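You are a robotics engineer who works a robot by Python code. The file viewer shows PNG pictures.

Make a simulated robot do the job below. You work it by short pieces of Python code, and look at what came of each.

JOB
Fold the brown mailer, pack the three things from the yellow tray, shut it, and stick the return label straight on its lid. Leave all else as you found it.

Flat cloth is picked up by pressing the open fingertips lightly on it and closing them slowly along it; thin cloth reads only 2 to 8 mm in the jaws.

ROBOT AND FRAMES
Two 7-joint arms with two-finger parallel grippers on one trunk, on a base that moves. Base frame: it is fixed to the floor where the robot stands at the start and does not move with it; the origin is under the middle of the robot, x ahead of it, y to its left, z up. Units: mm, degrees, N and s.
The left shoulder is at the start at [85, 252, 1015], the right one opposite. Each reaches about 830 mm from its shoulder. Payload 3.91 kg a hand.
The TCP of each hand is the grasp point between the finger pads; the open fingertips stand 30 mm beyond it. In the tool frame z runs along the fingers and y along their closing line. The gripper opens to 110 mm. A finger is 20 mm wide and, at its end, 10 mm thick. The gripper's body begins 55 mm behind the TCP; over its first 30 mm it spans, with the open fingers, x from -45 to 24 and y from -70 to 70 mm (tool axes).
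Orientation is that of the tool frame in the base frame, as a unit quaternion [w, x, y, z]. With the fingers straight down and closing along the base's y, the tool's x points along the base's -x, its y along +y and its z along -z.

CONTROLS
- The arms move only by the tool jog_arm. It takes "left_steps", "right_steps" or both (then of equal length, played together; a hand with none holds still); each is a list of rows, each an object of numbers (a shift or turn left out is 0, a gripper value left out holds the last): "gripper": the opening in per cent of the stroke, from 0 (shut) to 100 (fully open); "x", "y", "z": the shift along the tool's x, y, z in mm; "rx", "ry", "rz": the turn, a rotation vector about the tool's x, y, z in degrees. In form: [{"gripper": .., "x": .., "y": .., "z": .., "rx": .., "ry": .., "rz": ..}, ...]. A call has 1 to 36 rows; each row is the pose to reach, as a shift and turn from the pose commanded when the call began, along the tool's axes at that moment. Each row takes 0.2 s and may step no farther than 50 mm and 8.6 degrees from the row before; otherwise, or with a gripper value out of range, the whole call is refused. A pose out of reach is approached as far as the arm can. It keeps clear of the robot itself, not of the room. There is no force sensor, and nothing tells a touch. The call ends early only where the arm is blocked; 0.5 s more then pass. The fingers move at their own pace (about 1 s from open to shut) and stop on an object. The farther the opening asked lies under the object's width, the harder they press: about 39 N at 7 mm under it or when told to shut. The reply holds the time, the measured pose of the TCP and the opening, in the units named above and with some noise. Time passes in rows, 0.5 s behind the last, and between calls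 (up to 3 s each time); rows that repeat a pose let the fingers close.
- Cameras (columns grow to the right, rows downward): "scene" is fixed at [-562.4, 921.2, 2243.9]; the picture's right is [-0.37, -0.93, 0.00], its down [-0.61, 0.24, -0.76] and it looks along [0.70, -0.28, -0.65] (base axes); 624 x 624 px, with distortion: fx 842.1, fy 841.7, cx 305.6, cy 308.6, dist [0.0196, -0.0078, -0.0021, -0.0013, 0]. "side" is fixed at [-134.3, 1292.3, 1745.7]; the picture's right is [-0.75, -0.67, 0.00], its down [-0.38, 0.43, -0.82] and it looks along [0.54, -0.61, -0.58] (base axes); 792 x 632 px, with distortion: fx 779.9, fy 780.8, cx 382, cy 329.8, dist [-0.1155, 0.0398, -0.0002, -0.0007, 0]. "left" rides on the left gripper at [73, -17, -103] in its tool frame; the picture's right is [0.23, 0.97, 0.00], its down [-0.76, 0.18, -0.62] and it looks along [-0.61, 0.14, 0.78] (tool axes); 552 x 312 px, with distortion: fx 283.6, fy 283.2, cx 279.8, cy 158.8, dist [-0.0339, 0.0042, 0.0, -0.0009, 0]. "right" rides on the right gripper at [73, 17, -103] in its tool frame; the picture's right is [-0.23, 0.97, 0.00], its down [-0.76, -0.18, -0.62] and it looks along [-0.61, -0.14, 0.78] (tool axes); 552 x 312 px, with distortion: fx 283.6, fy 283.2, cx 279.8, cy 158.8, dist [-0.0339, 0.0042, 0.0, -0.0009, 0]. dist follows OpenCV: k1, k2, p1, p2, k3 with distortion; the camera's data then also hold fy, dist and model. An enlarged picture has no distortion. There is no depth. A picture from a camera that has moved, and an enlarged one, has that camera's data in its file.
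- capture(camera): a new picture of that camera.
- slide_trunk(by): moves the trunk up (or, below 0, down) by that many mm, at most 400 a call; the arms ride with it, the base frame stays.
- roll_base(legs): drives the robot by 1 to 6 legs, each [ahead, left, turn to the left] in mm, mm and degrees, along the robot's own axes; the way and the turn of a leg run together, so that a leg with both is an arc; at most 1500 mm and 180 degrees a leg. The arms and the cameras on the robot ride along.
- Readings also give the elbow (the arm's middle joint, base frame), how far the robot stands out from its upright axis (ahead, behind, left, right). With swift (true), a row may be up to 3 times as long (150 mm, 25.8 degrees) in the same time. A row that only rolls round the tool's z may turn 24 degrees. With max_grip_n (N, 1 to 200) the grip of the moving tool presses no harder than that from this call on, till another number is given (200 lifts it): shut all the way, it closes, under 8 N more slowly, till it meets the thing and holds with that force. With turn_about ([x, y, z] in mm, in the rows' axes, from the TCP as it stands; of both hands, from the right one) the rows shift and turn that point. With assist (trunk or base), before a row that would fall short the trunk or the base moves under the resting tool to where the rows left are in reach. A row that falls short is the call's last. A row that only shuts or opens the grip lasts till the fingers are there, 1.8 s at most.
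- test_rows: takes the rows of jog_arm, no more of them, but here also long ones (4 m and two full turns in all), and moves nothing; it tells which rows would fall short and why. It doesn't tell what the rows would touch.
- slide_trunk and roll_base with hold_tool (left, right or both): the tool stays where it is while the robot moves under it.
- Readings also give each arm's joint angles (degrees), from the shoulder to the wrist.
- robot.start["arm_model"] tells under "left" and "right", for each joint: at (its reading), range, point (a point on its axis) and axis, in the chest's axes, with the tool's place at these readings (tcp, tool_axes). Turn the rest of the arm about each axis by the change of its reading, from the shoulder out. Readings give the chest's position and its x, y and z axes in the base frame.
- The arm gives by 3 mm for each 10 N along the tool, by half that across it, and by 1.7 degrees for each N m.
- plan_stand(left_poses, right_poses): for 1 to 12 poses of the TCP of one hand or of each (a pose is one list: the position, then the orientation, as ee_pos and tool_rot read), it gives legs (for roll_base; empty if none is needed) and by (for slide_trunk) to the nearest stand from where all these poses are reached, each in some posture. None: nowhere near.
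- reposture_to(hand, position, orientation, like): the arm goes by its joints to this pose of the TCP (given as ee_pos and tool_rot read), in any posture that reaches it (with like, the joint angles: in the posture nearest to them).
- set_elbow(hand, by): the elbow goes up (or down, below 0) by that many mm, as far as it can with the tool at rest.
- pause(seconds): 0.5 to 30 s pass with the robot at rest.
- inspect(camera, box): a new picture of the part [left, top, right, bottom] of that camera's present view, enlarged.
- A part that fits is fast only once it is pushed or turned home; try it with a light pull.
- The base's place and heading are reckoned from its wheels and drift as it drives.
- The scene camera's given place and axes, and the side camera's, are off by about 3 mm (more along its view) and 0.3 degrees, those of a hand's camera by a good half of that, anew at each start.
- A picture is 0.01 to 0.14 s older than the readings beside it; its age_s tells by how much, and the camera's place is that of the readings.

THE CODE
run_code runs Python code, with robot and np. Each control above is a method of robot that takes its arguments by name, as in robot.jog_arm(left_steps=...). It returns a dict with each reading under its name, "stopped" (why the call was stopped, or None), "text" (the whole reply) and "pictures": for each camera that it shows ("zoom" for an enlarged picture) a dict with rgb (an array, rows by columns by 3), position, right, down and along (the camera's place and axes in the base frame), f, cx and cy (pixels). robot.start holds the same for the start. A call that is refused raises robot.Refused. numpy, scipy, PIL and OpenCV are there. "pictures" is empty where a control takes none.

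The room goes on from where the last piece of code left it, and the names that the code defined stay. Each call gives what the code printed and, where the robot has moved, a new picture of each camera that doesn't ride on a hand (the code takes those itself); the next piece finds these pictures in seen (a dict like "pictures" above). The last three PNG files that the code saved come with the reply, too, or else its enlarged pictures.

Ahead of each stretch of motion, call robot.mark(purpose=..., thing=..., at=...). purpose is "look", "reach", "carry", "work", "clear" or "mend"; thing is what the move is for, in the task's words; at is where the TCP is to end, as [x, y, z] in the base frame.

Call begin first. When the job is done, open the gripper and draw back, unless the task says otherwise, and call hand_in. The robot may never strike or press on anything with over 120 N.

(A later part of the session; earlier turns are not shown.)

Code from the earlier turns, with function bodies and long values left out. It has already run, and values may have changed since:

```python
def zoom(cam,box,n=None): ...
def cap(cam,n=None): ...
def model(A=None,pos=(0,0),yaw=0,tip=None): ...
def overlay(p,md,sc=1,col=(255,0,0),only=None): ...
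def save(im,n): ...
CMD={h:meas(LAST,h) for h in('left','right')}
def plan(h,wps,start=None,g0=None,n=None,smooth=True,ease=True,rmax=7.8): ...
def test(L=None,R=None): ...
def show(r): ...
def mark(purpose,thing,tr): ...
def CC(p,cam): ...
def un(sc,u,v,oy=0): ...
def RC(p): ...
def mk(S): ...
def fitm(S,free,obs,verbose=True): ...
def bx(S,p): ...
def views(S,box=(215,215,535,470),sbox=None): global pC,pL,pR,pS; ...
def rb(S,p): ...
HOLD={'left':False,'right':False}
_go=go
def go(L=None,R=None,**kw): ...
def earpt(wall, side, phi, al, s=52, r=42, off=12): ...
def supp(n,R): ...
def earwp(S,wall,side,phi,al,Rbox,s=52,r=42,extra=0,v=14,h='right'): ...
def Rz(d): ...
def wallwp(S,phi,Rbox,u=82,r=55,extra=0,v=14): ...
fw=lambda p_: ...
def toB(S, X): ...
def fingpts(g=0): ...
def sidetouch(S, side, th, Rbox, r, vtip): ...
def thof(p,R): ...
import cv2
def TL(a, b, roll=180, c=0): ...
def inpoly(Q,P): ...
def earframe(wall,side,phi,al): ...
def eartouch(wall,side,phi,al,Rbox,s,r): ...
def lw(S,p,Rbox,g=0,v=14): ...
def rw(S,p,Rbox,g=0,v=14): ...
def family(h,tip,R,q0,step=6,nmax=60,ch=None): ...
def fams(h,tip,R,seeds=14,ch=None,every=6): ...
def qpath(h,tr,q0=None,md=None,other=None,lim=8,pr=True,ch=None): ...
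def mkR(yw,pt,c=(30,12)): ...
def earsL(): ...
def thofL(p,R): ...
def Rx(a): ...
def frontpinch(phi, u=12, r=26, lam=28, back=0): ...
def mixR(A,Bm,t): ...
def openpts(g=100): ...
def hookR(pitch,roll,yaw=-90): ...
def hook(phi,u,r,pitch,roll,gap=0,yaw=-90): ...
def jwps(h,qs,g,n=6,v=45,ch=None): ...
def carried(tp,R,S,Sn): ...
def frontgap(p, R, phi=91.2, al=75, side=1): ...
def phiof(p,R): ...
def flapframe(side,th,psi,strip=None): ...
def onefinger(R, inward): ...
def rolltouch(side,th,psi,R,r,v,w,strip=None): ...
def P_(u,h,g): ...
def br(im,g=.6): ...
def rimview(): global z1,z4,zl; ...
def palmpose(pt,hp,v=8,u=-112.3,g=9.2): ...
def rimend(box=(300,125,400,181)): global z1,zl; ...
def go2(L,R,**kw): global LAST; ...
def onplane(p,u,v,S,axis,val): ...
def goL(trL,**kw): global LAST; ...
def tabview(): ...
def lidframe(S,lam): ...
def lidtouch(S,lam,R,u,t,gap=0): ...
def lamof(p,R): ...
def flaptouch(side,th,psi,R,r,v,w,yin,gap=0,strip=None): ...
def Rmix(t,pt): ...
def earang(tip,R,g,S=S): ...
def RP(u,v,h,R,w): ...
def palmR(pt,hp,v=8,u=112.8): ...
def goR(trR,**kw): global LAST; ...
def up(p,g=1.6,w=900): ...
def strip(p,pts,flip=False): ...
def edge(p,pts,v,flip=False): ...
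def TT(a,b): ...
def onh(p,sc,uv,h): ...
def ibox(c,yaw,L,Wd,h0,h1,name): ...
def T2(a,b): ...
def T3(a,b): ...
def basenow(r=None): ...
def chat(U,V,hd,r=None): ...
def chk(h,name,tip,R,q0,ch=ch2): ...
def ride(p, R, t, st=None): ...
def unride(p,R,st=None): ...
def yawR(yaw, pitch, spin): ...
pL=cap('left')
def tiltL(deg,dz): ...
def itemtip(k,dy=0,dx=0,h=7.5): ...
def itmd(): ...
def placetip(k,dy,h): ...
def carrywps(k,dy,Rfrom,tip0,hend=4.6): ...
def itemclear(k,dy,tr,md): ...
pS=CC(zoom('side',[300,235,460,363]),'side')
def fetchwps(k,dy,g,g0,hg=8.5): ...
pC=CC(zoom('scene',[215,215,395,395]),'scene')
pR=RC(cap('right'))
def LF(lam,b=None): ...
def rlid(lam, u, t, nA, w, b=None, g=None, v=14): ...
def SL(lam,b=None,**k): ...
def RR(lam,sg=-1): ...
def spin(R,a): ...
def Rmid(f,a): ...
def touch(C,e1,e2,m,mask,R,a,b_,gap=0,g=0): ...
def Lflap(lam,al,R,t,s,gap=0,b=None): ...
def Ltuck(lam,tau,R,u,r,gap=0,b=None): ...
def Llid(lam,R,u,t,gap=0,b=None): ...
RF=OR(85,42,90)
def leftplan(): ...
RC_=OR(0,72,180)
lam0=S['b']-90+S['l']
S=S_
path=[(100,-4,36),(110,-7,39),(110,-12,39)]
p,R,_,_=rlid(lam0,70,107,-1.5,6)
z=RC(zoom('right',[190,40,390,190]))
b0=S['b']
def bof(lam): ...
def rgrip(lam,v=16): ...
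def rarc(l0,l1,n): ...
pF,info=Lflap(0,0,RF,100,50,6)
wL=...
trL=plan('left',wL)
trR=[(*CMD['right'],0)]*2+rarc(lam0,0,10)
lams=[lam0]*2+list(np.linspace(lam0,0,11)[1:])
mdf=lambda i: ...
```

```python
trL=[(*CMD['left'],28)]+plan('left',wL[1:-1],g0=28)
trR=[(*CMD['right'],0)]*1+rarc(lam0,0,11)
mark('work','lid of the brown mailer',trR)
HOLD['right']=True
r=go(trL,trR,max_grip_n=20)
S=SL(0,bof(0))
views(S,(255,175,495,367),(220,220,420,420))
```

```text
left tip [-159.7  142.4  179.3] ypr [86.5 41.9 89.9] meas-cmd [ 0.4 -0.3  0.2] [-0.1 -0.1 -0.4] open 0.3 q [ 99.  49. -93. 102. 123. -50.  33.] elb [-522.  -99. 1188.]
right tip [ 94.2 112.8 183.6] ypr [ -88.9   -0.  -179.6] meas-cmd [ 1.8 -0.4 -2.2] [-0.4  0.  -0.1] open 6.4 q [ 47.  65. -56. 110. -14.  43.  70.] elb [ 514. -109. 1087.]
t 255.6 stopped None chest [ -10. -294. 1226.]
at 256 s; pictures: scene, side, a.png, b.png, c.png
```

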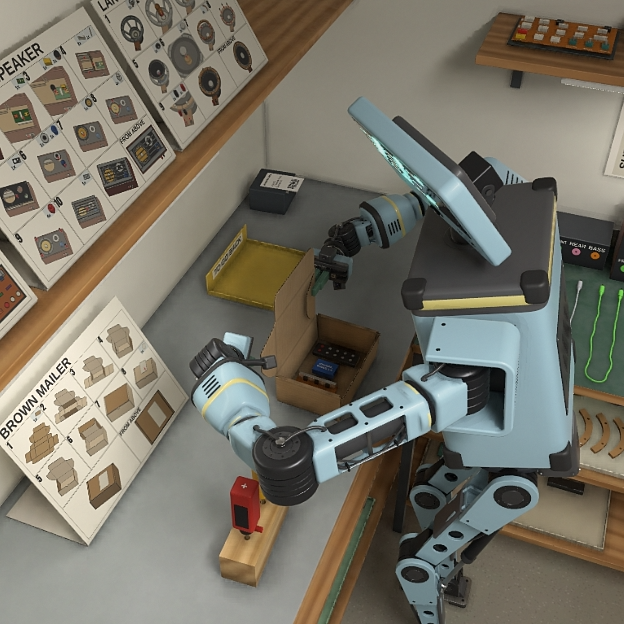

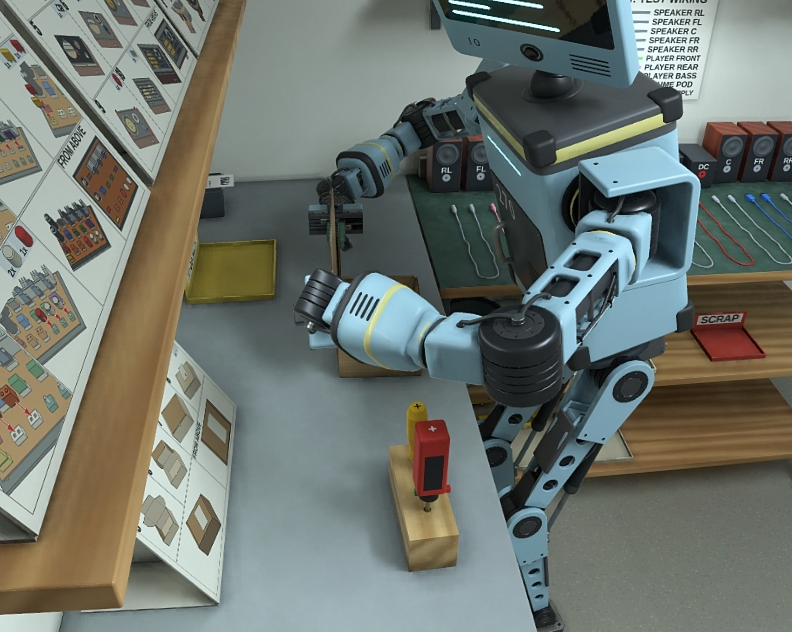

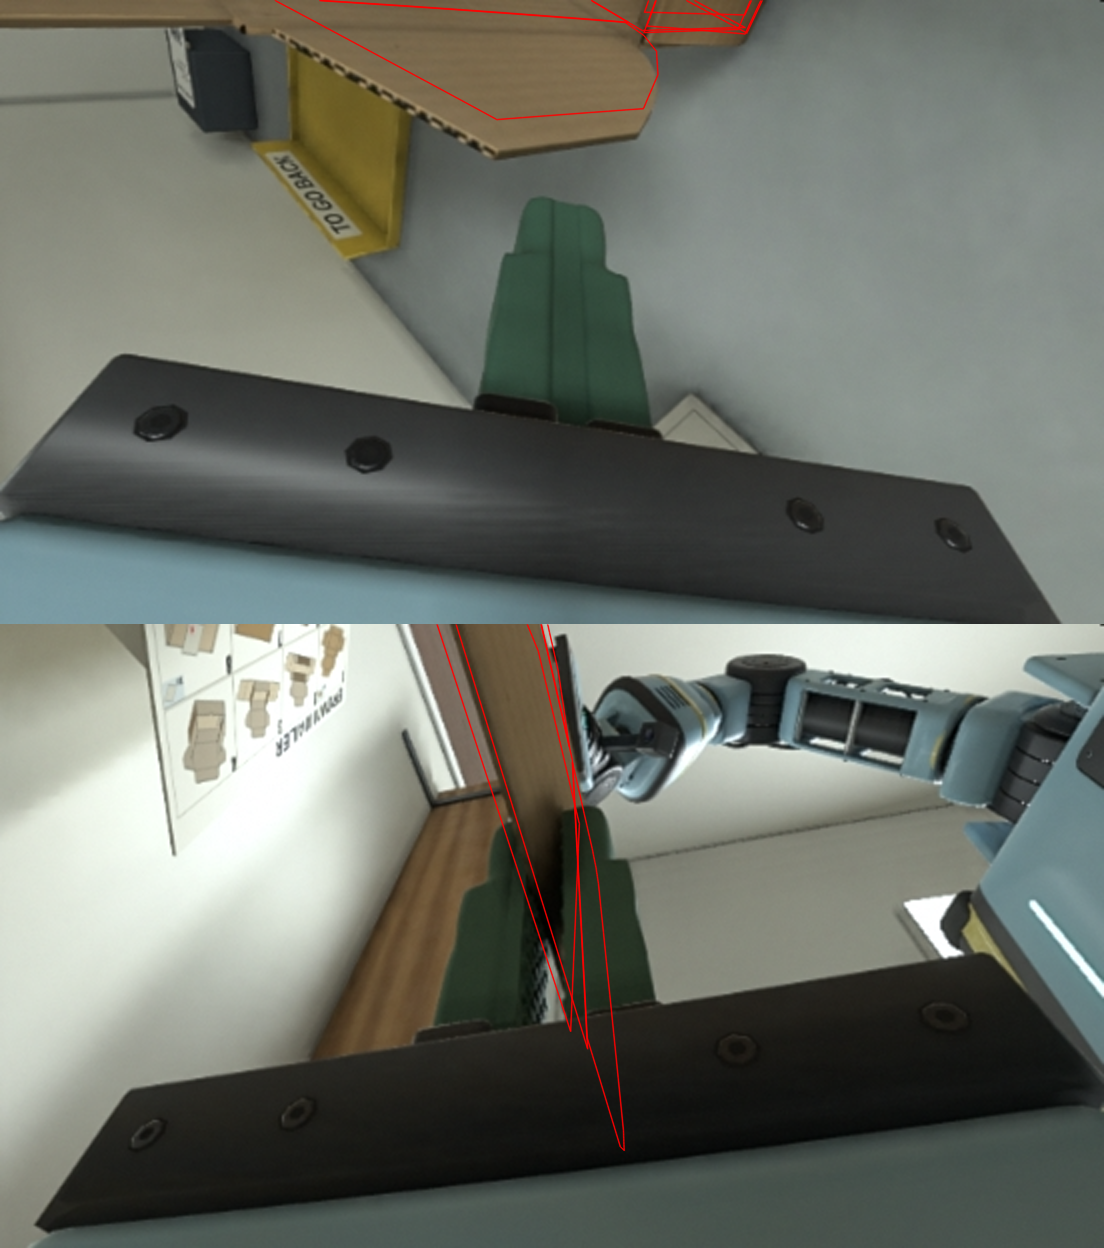

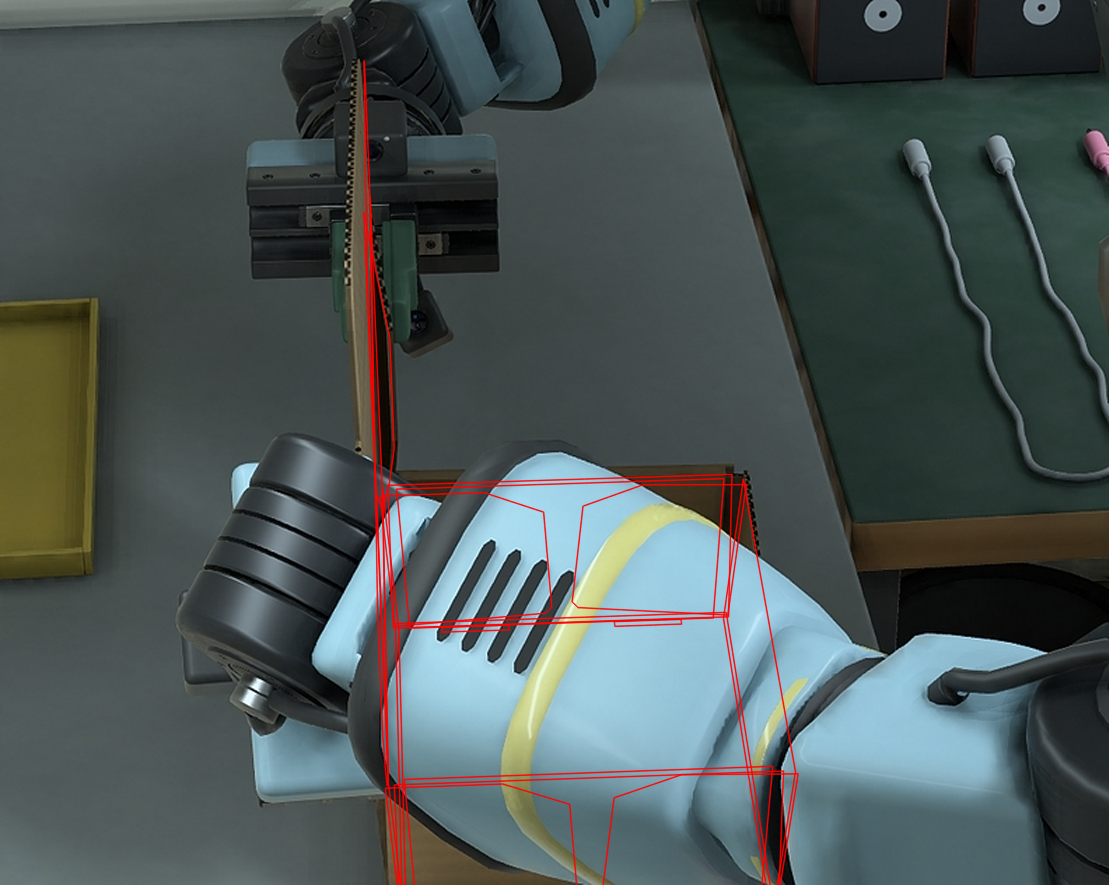

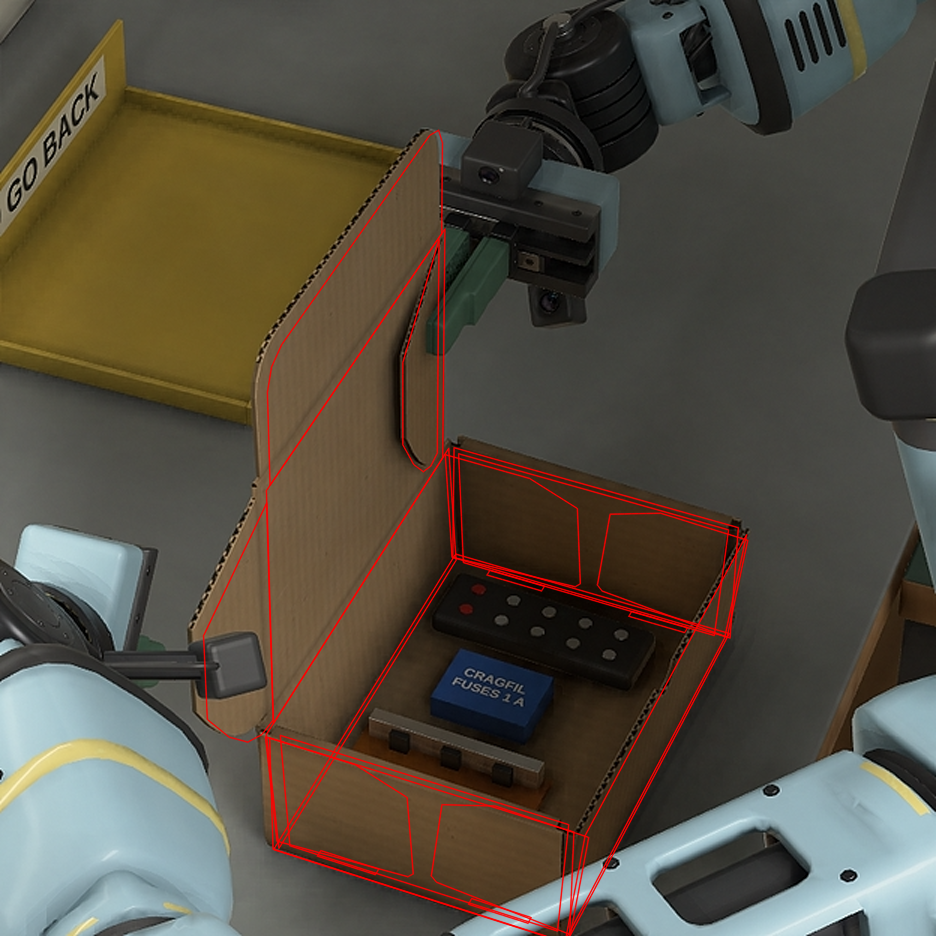

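```python
obs=[(pL,un(2,497,156),('dL',5)),(pL,un(2,638,135),('dL',4)),(pL,un(2,238,22),('l',3)),(pL,un(2,745,42),('base',3)),
(pC,un(1.5,191,630),('dL',5)),(pC,un(1.5,195,716),('dL',4)),(pC,un(1.5,255,483),('l',3)),(pC,un(1.5,443,229),('l',2)),(pC,un(1.5,748,532),('f',2)),(pC,un(1.5,577,834),('f',3)),(pC,un(1.5,261,732),('b',3)),(pC,un(1.5,447,446),('b',2)),(pC,un(1.5,272,846),('base',3)),
(pS,un(1.4,748,474),('f',2)),(pS,un(1.4,361,451),('l',3))]
S2=fitm(dict(S,f=84.5),['U','V','yaw','b','l','dL'],obs)
md=mk(S2)
save(np.vstack([overlay(pL,md,2),overlay(pR,md,2)]),'a.png'); save(overlay(pC,md,1.5),'c.png')
print(S2['b']-90+S2['l'])
```

```text
{'U': 23.4, 'V': 35.6, 'yaw': -1.8, 'tip': 0, 'b': 85.4, 'l': 3.9, 'dR': 172, 'dL': -1.5, 'ebR': 90, 'f': 84.5, 'efR': 90, 'oR': 90, 'ebL': 90, 'efL': 90, 'oL': 90, 'iL': 180, 'iR': 180} [2.9 2.4 1.4 2.5 0.8 0.7 1.6 1.8 2.5 1.2 0.7 0.7 1.4 3.2 0.7]
-0.6999999999999944
at 256 s; pictures: a.png, c.png
```

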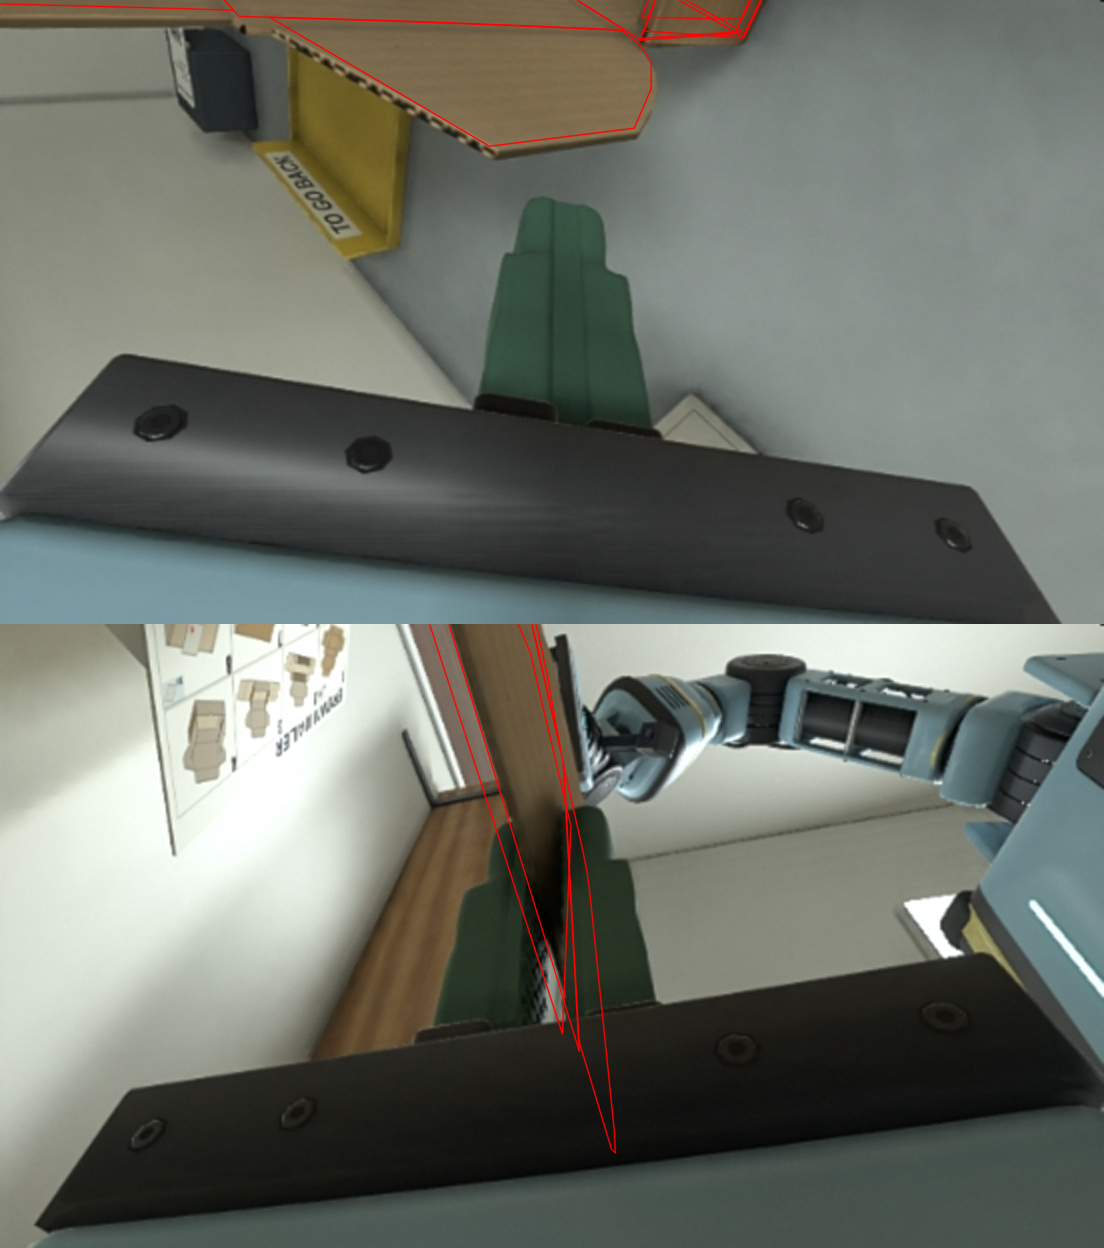

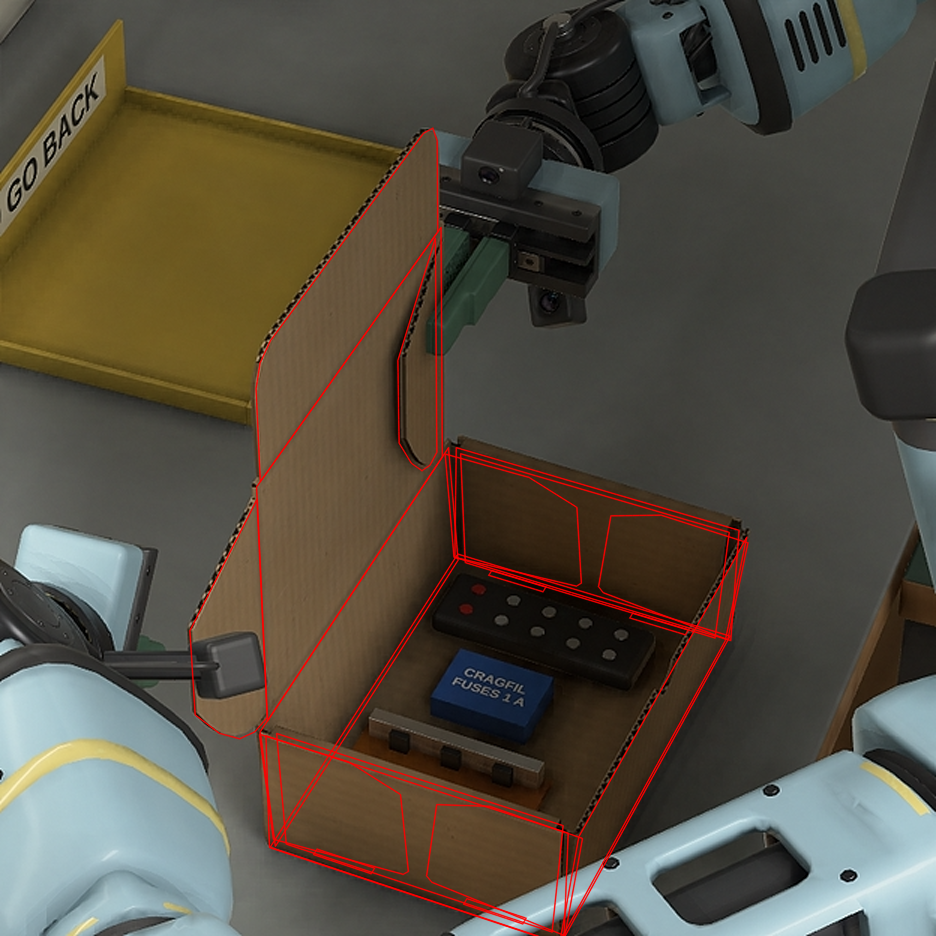

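```python
Snom=dict(S); S=S2
def rgrip(lam,v=16):
    global S
    S_=S; S=Snom; o=rlid(lam,70,107,-1.5,6,b=bof(lam),g=0,v=v); S=S_; return o
def bof(lam): return float(np.interp(lam,[-10,45],[b0,88.]))
wL=[]
for al,gap,s_ in((0,6,50),(15,0,49),(40,0,47),(65,0,46),(85,0,46),(100,0,46)):
    p,info=Lflap(-.7,al,RF,98,s_,gap); print(al,p.round(),info); wL.append(lw(S,p,RF,0,15))
trL=plan('left',wL)
qL1=qpath('left',trL,md={k:v for k,v in mk(S).items() if k!='dL'},lim=12)
r=test(trL,None)
if 'every row' in r['text']:
    mark('work','left dust flap of the brown mailer',trL)
    r=go(trL,None)
    S['dL']=100
    views(S,(255,175,495,367),(220,220,420,420))
```

```text
0 [-155.  104.  177.] (118, 68)
15 [-155.   83.  177.] (106, 45)
40 [-149.   64.  177.] (106, 48)
65 [-135.   47.  177.] (106, 52)
85 [-118.   39.  177.] (106, 54)
100 [-105.   38.  177.] (106, 37)
0 [-149.  144.  178.] [ 99.  48. -93. 102. 122. -49.  35.]  [-517.  -94. 1188.] {} {}
1 [-133.  144.  177.] [100.  45. -94. 102. 121. -47.  36.]  [-509.  -85. 1188.] {} {}
2 [-128.  143.  177.] [100.  45. -94. 102. 120. -47.  37.]  [-507.  -82. 1188.] {} {}
3 [-129.  127.  177.] [100.  47. -95. 106. 119. -46.  39.]  [-515.  -91. 1190.] {} {}
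4 [-127.  113.  177.] [100.  48. -96. 109. 117. -44.  41.]  [-520.  -97. 1191.] {} {}
5 [-122.  100.  177.] [101.  49. -96. 112. 116. -43.  43.]  [-523. -100. 1193.] {} {}
6 [-112.   89.  177.] [102.  49. -98. 115. 113. -41.  47.]  [-522.  -98. 1196.] {} {}
7 [-101.   82.  177.] [102.  48. -99. 117. 111. -39.  50.]  [-518.  -94. 1198.] {} {}
8 [-87.  77. 177.] [ 103.   46. -100.  118.  109.  -38.   53.]  [-512.  -86. 1200.] {} {}
9 [-80.  77. 177.] [ 103.   45. -100.  118.  108.  -37.   55.]  [-508.  -82. 1200.] {} {}
every row is in reach
left tip [-81.4  77.4 178.4] ypr [87.2 42.2 89.9] meas-cmd [-1.1  0.9  1.1] [-0.1  0.2 -0.4] open 0.3 q [102.  46. -99. 118. 108. -38.  54.] elb [-511.  -86. 1196.]
right tip [ 95.3 109.5 182.9] ypr [ -90.2   -0.1 -179.8] meas-cmd [ 2.9 -3.  -2.9] [-0.2  0.1  1.2] open 6.5 q [ 47.  65. -57. 109. -14.  44.  71.] elb [ 514. -107. 1088.]
t 257.8 stopped None chest [ -10. -294. 1226.]
at 258 s; pictures: scene, side, a.png, b.png, c.png
```

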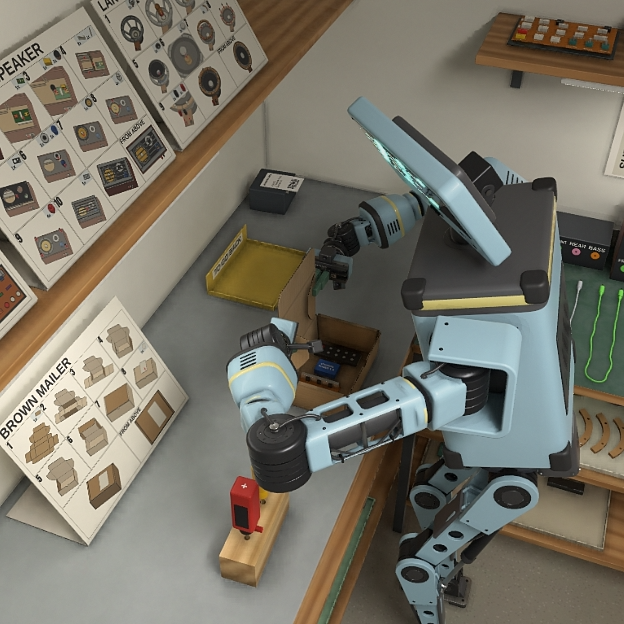

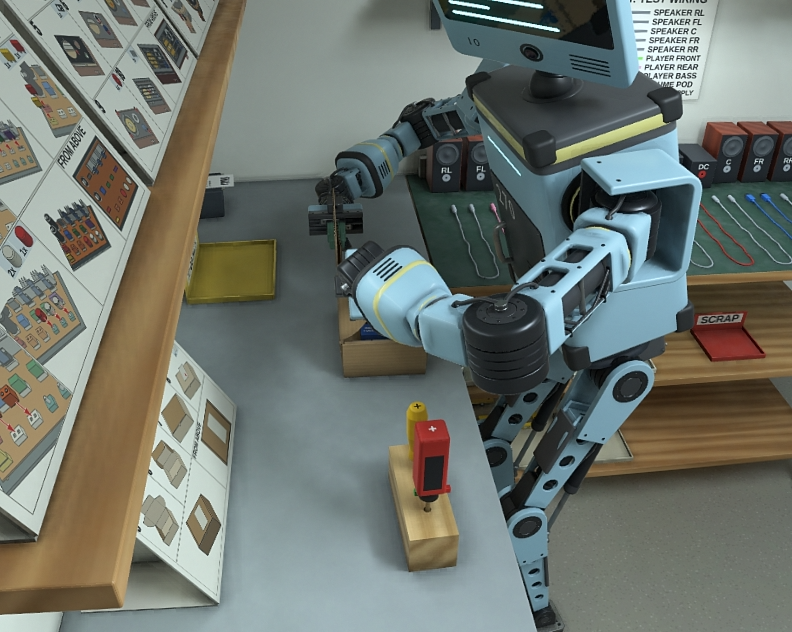

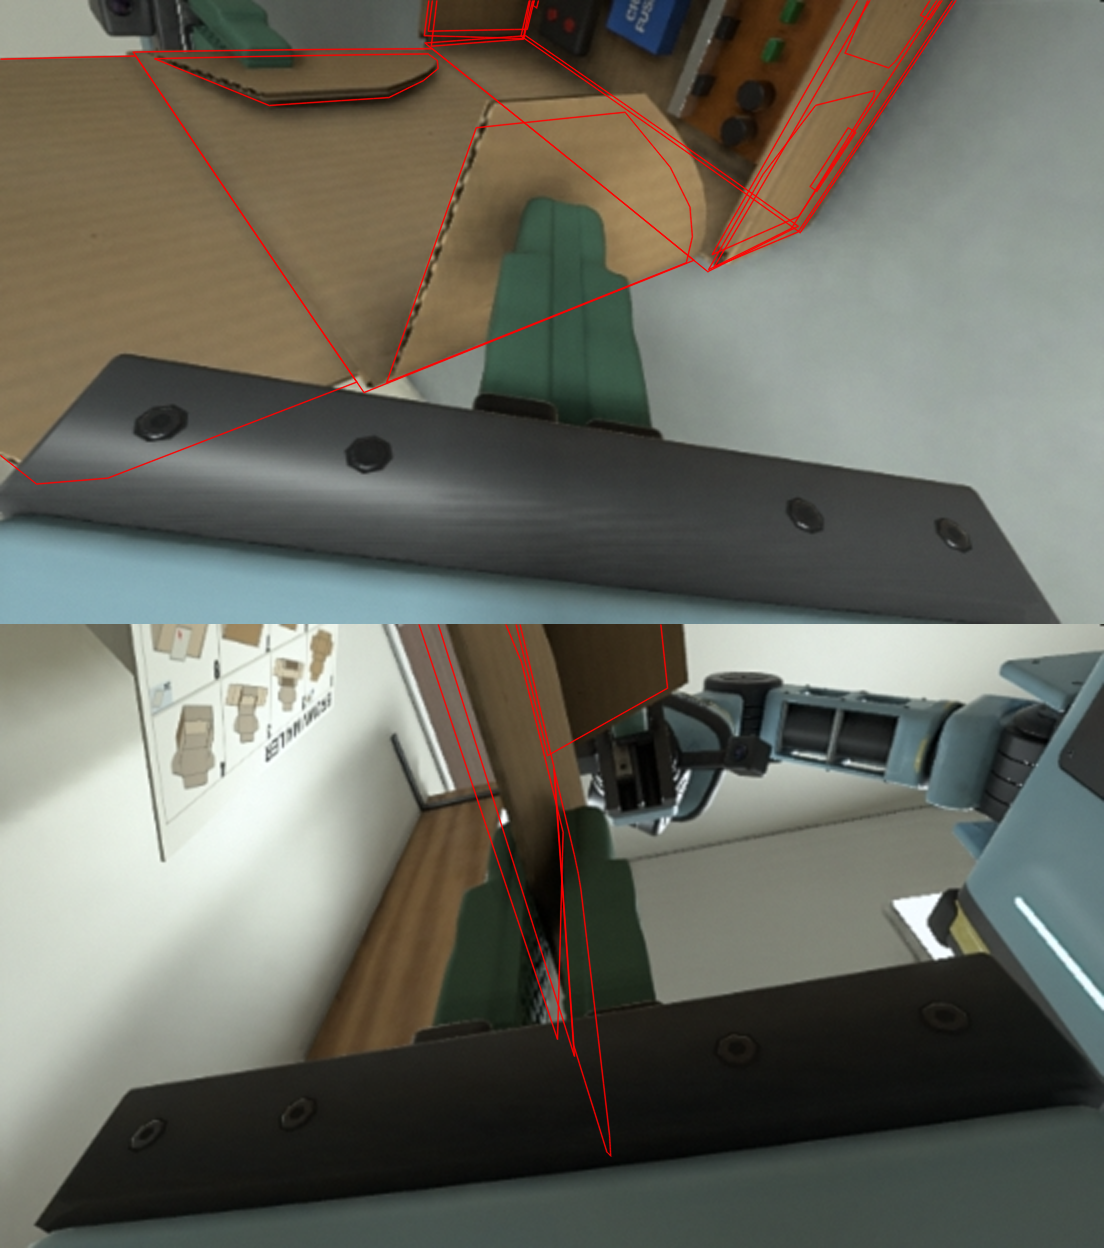

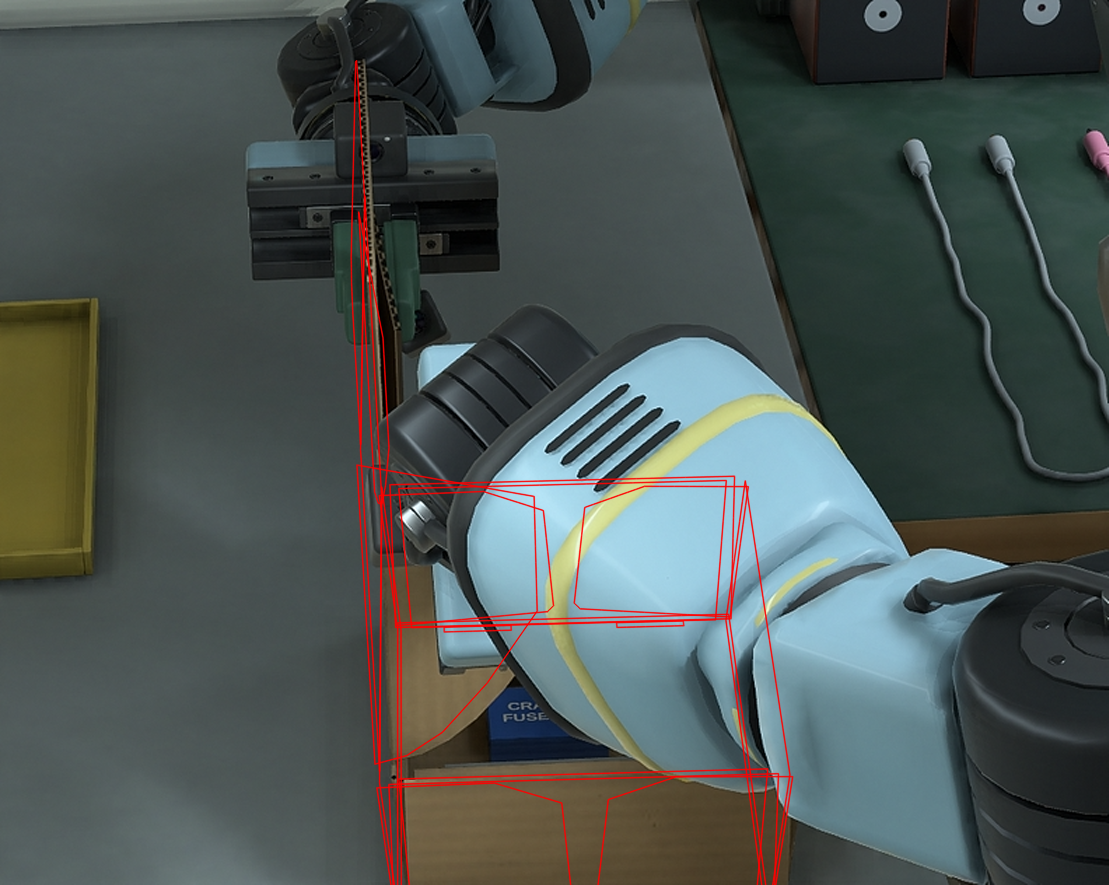

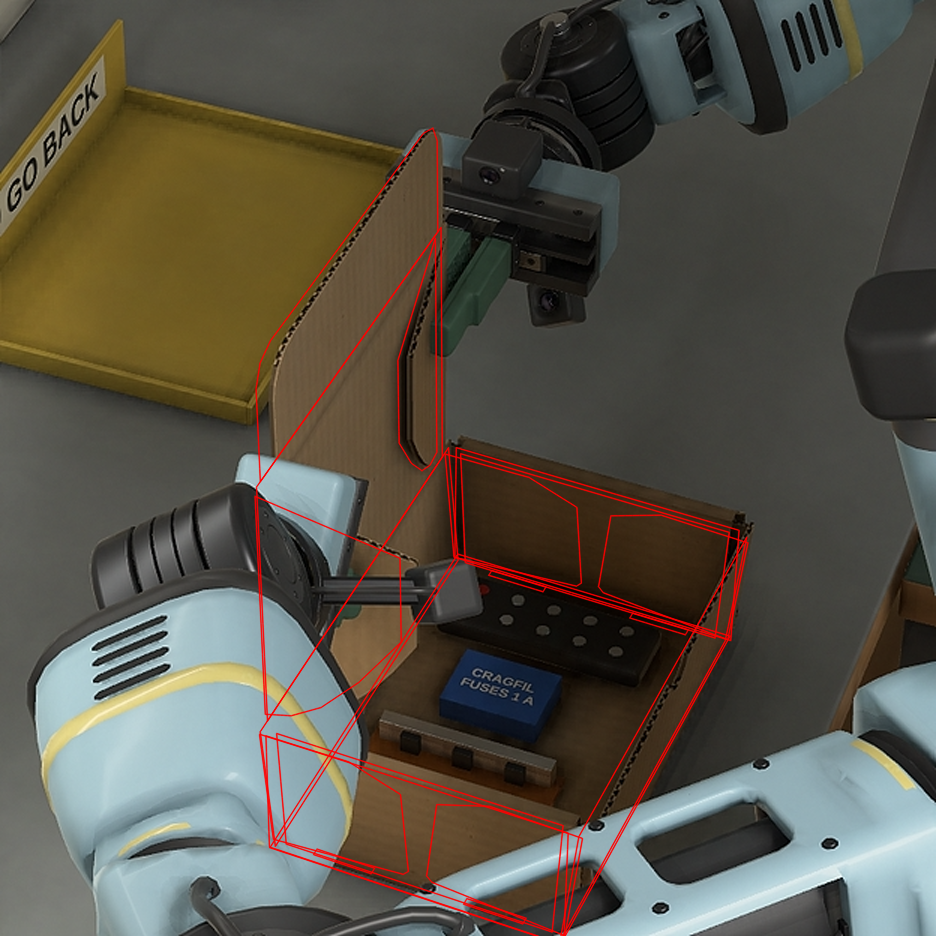

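```python
import inspect as _i
views(S,(255,175,495,367),(220,220,420,420))
```

```text
at 258 s; pictures: a.png, b.png, c.png
```

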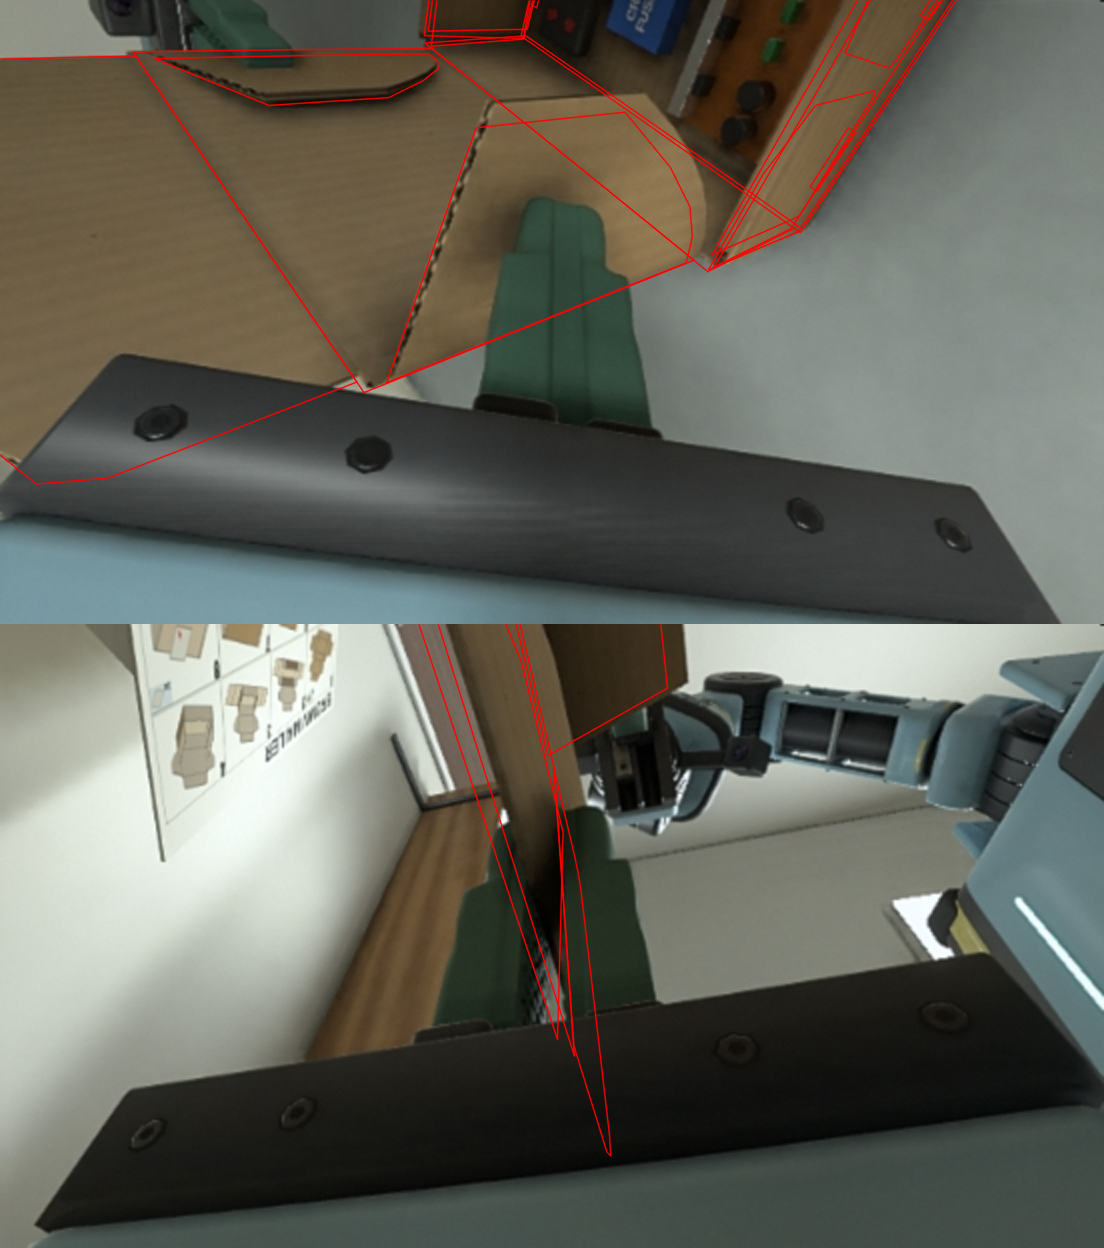

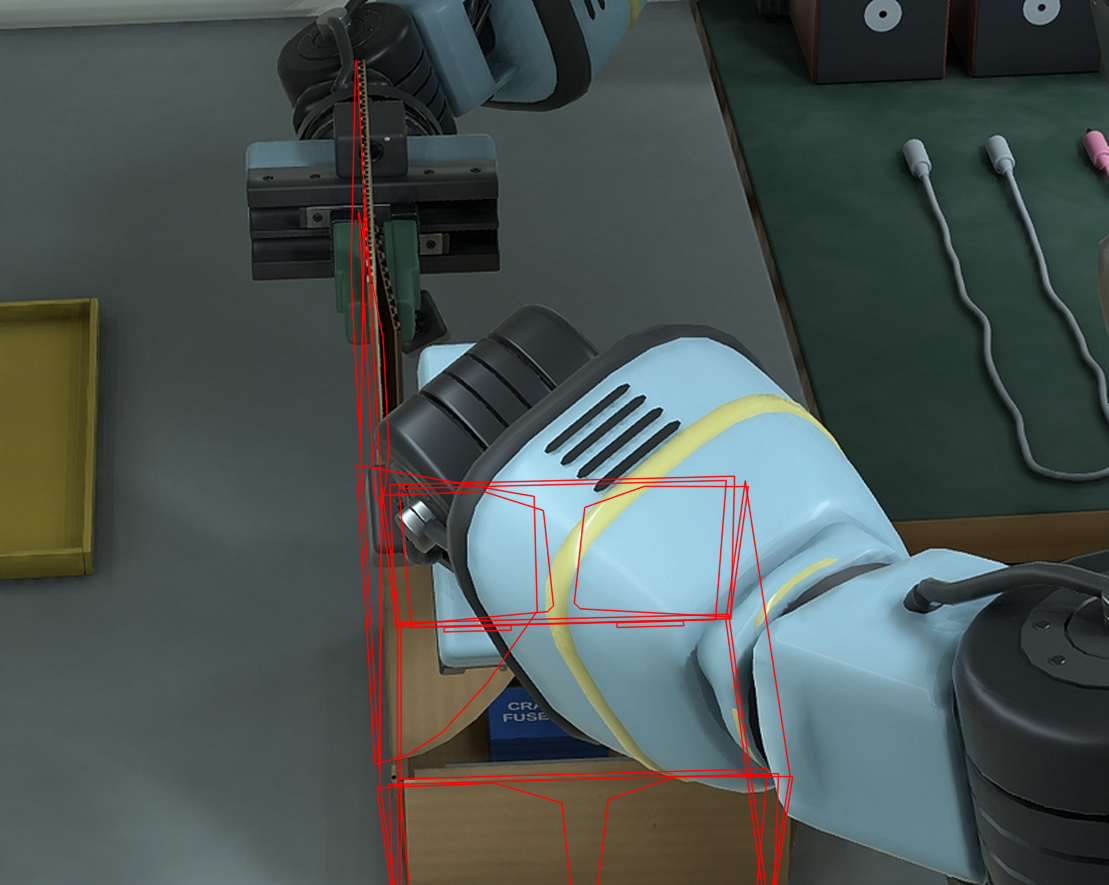

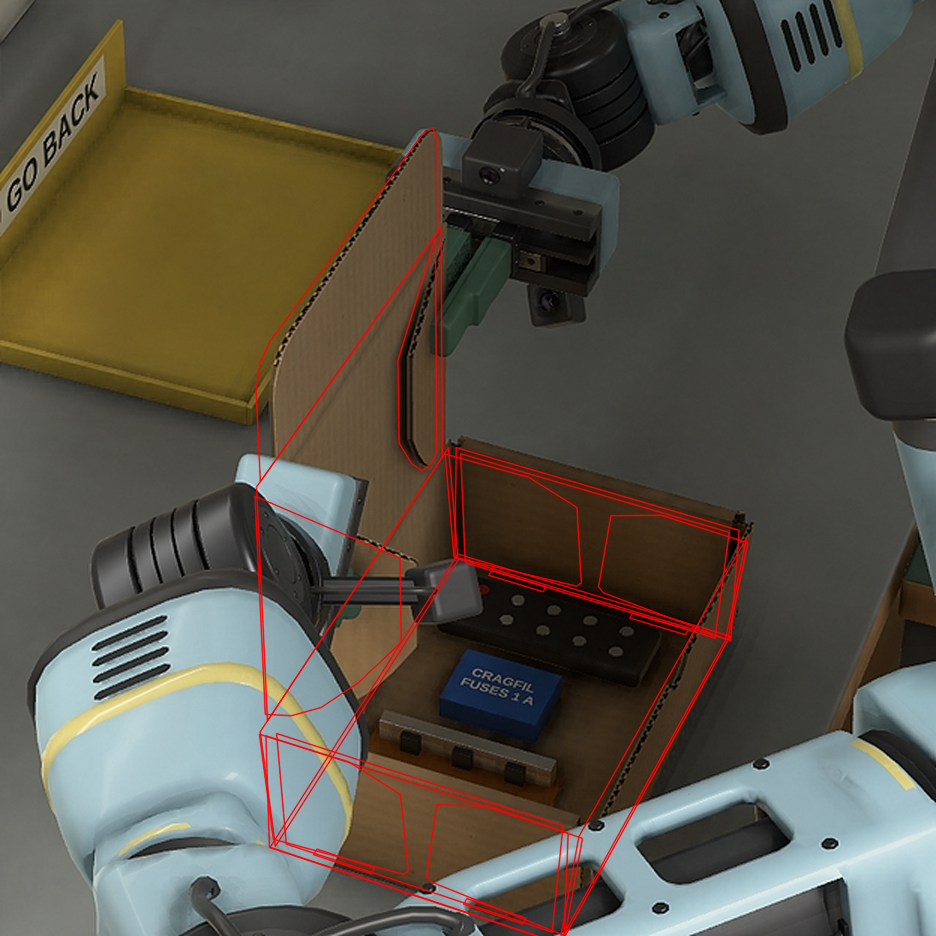

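```python
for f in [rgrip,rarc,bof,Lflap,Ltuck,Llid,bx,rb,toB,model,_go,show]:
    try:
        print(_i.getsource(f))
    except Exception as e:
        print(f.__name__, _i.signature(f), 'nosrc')
md=mk(S)
for k in md: print(k,len(md[k]))
```

```text
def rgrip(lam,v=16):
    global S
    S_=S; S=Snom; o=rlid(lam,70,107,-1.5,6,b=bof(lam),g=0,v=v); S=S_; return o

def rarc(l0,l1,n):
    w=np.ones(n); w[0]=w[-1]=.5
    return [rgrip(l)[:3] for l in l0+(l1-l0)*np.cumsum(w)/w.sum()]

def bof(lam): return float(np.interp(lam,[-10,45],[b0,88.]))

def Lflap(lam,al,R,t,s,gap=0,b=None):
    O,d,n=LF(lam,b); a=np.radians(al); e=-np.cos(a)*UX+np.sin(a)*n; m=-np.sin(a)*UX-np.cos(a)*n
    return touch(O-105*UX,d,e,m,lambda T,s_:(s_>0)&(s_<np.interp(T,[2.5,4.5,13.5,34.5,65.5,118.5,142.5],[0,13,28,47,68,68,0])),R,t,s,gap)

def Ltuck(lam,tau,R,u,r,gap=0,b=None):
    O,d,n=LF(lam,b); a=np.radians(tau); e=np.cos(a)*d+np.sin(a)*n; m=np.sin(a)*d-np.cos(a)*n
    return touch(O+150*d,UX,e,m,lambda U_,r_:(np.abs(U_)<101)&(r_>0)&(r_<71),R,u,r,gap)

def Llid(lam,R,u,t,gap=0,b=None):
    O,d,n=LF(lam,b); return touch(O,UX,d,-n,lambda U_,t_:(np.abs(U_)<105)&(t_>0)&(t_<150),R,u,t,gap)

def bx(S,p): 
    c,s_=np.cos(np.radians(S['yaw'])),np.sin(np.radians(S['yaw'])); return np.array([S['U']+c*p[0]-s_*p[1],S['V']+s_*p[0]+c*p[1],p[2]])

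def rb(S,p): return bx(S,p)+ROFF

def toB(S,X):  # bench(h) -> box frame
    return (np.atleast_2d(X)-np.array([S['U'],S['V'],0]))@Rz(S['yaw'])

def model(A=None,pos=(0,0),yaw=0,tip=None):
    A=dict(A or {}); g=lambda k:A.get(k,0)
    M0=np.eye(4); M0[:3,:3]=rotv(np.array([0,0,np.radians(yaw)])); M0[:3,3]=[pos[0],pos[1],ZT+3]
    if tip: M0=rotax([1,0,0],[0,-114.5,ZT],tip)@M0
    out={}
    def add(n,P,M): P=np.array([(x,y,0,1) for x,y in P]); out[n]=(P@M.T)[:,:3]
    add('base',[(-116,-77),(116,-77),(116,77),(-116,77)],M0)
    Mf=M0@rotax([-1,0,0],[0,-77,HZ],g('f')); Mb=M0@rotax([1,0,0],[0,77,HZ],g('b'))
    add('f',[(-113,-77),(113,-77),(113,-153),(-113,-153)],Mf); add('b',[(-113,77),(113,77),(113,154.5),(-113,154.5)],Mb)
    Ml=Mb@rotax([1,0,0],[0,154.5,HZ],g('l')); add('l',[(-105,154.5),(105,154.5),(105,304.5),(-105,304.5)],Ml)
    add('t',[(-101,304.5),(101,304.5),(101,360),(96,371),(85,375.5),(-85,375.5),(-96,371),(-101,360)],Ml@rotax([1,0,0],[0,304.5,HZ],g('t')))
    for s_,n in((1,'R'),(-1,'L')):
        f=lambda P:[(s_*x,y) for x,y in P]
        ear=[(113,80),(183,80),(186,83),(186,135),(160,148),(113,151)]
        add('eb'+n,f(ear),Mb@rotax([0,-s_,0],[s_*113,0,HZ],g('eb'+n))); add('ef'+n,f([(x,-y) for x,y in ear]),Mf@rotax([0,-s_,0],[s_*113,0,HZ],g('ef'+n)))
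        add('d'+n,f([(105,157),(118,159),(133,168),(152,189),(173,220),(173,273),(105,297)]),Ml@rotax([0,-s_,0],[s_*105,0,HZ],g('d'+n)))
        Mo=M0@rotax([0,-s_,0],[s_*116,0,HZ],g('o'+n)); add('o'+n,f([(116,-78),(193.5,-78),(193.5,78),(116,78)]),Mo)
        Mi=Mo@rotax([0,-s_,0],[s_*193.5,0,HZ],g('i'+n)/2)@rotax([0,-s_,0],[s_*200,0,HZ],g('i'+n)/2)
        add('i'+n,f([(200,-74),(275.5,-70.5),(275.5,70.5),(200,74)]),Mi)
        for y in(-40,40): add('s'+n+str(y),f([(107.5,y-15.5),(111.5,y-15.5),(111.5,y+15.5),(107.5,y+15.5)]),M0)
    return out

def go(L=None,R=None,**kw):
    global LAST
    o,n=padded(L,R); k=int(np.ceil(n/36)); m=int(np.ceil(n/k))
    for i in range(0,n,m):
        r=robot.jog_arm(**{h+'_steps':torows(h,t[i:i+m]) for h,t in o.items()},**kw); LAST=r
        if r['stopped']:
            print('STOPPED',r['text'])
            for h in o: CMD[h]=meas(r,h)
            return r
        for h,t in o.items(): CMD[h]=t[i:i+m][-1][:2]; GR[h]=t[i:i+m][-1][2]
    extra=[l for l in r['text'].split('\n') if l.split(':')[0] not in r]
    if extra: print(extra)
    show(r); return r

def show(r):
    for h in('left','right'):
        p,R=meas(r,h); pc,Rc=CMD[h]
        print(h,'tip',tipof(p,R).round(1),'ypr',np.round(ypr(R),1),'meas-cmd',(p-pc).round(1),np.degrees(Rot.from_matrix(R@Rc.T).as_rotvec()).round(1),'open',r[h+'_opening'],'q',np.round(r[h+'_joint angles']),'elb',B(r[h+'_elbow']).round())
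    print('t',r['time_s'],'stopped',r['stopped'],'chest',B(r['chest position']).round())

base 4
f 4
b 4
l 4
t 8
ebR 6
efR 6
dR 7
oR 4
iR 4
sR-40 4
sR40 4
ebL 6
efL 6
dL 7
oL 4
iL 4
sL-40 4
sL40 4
at 258 s; pictures: none, as the robot has not moved
```

```python
pC=CC(zoom('scene',[260,240,400,420]),'scene'); print(pC['rgb'].shape)
save(overlay(pC,mk(S),1.8),'c.png'); save(cv2.resize(pC['rgb'],None,fx=1.8,fy=1.8,interpolation=cv2.INTER_CUBIC),'b.png')
pL=cap('left'); save(cv2.resize(pL['rgb'],None,fx=2.5,fy=2.5,interpolation=cv2.INTER_CUBIC),'a.png')
```

```text
(624, 624, 3)
at 258 s; pictures: c.png, b.png, a.png
```

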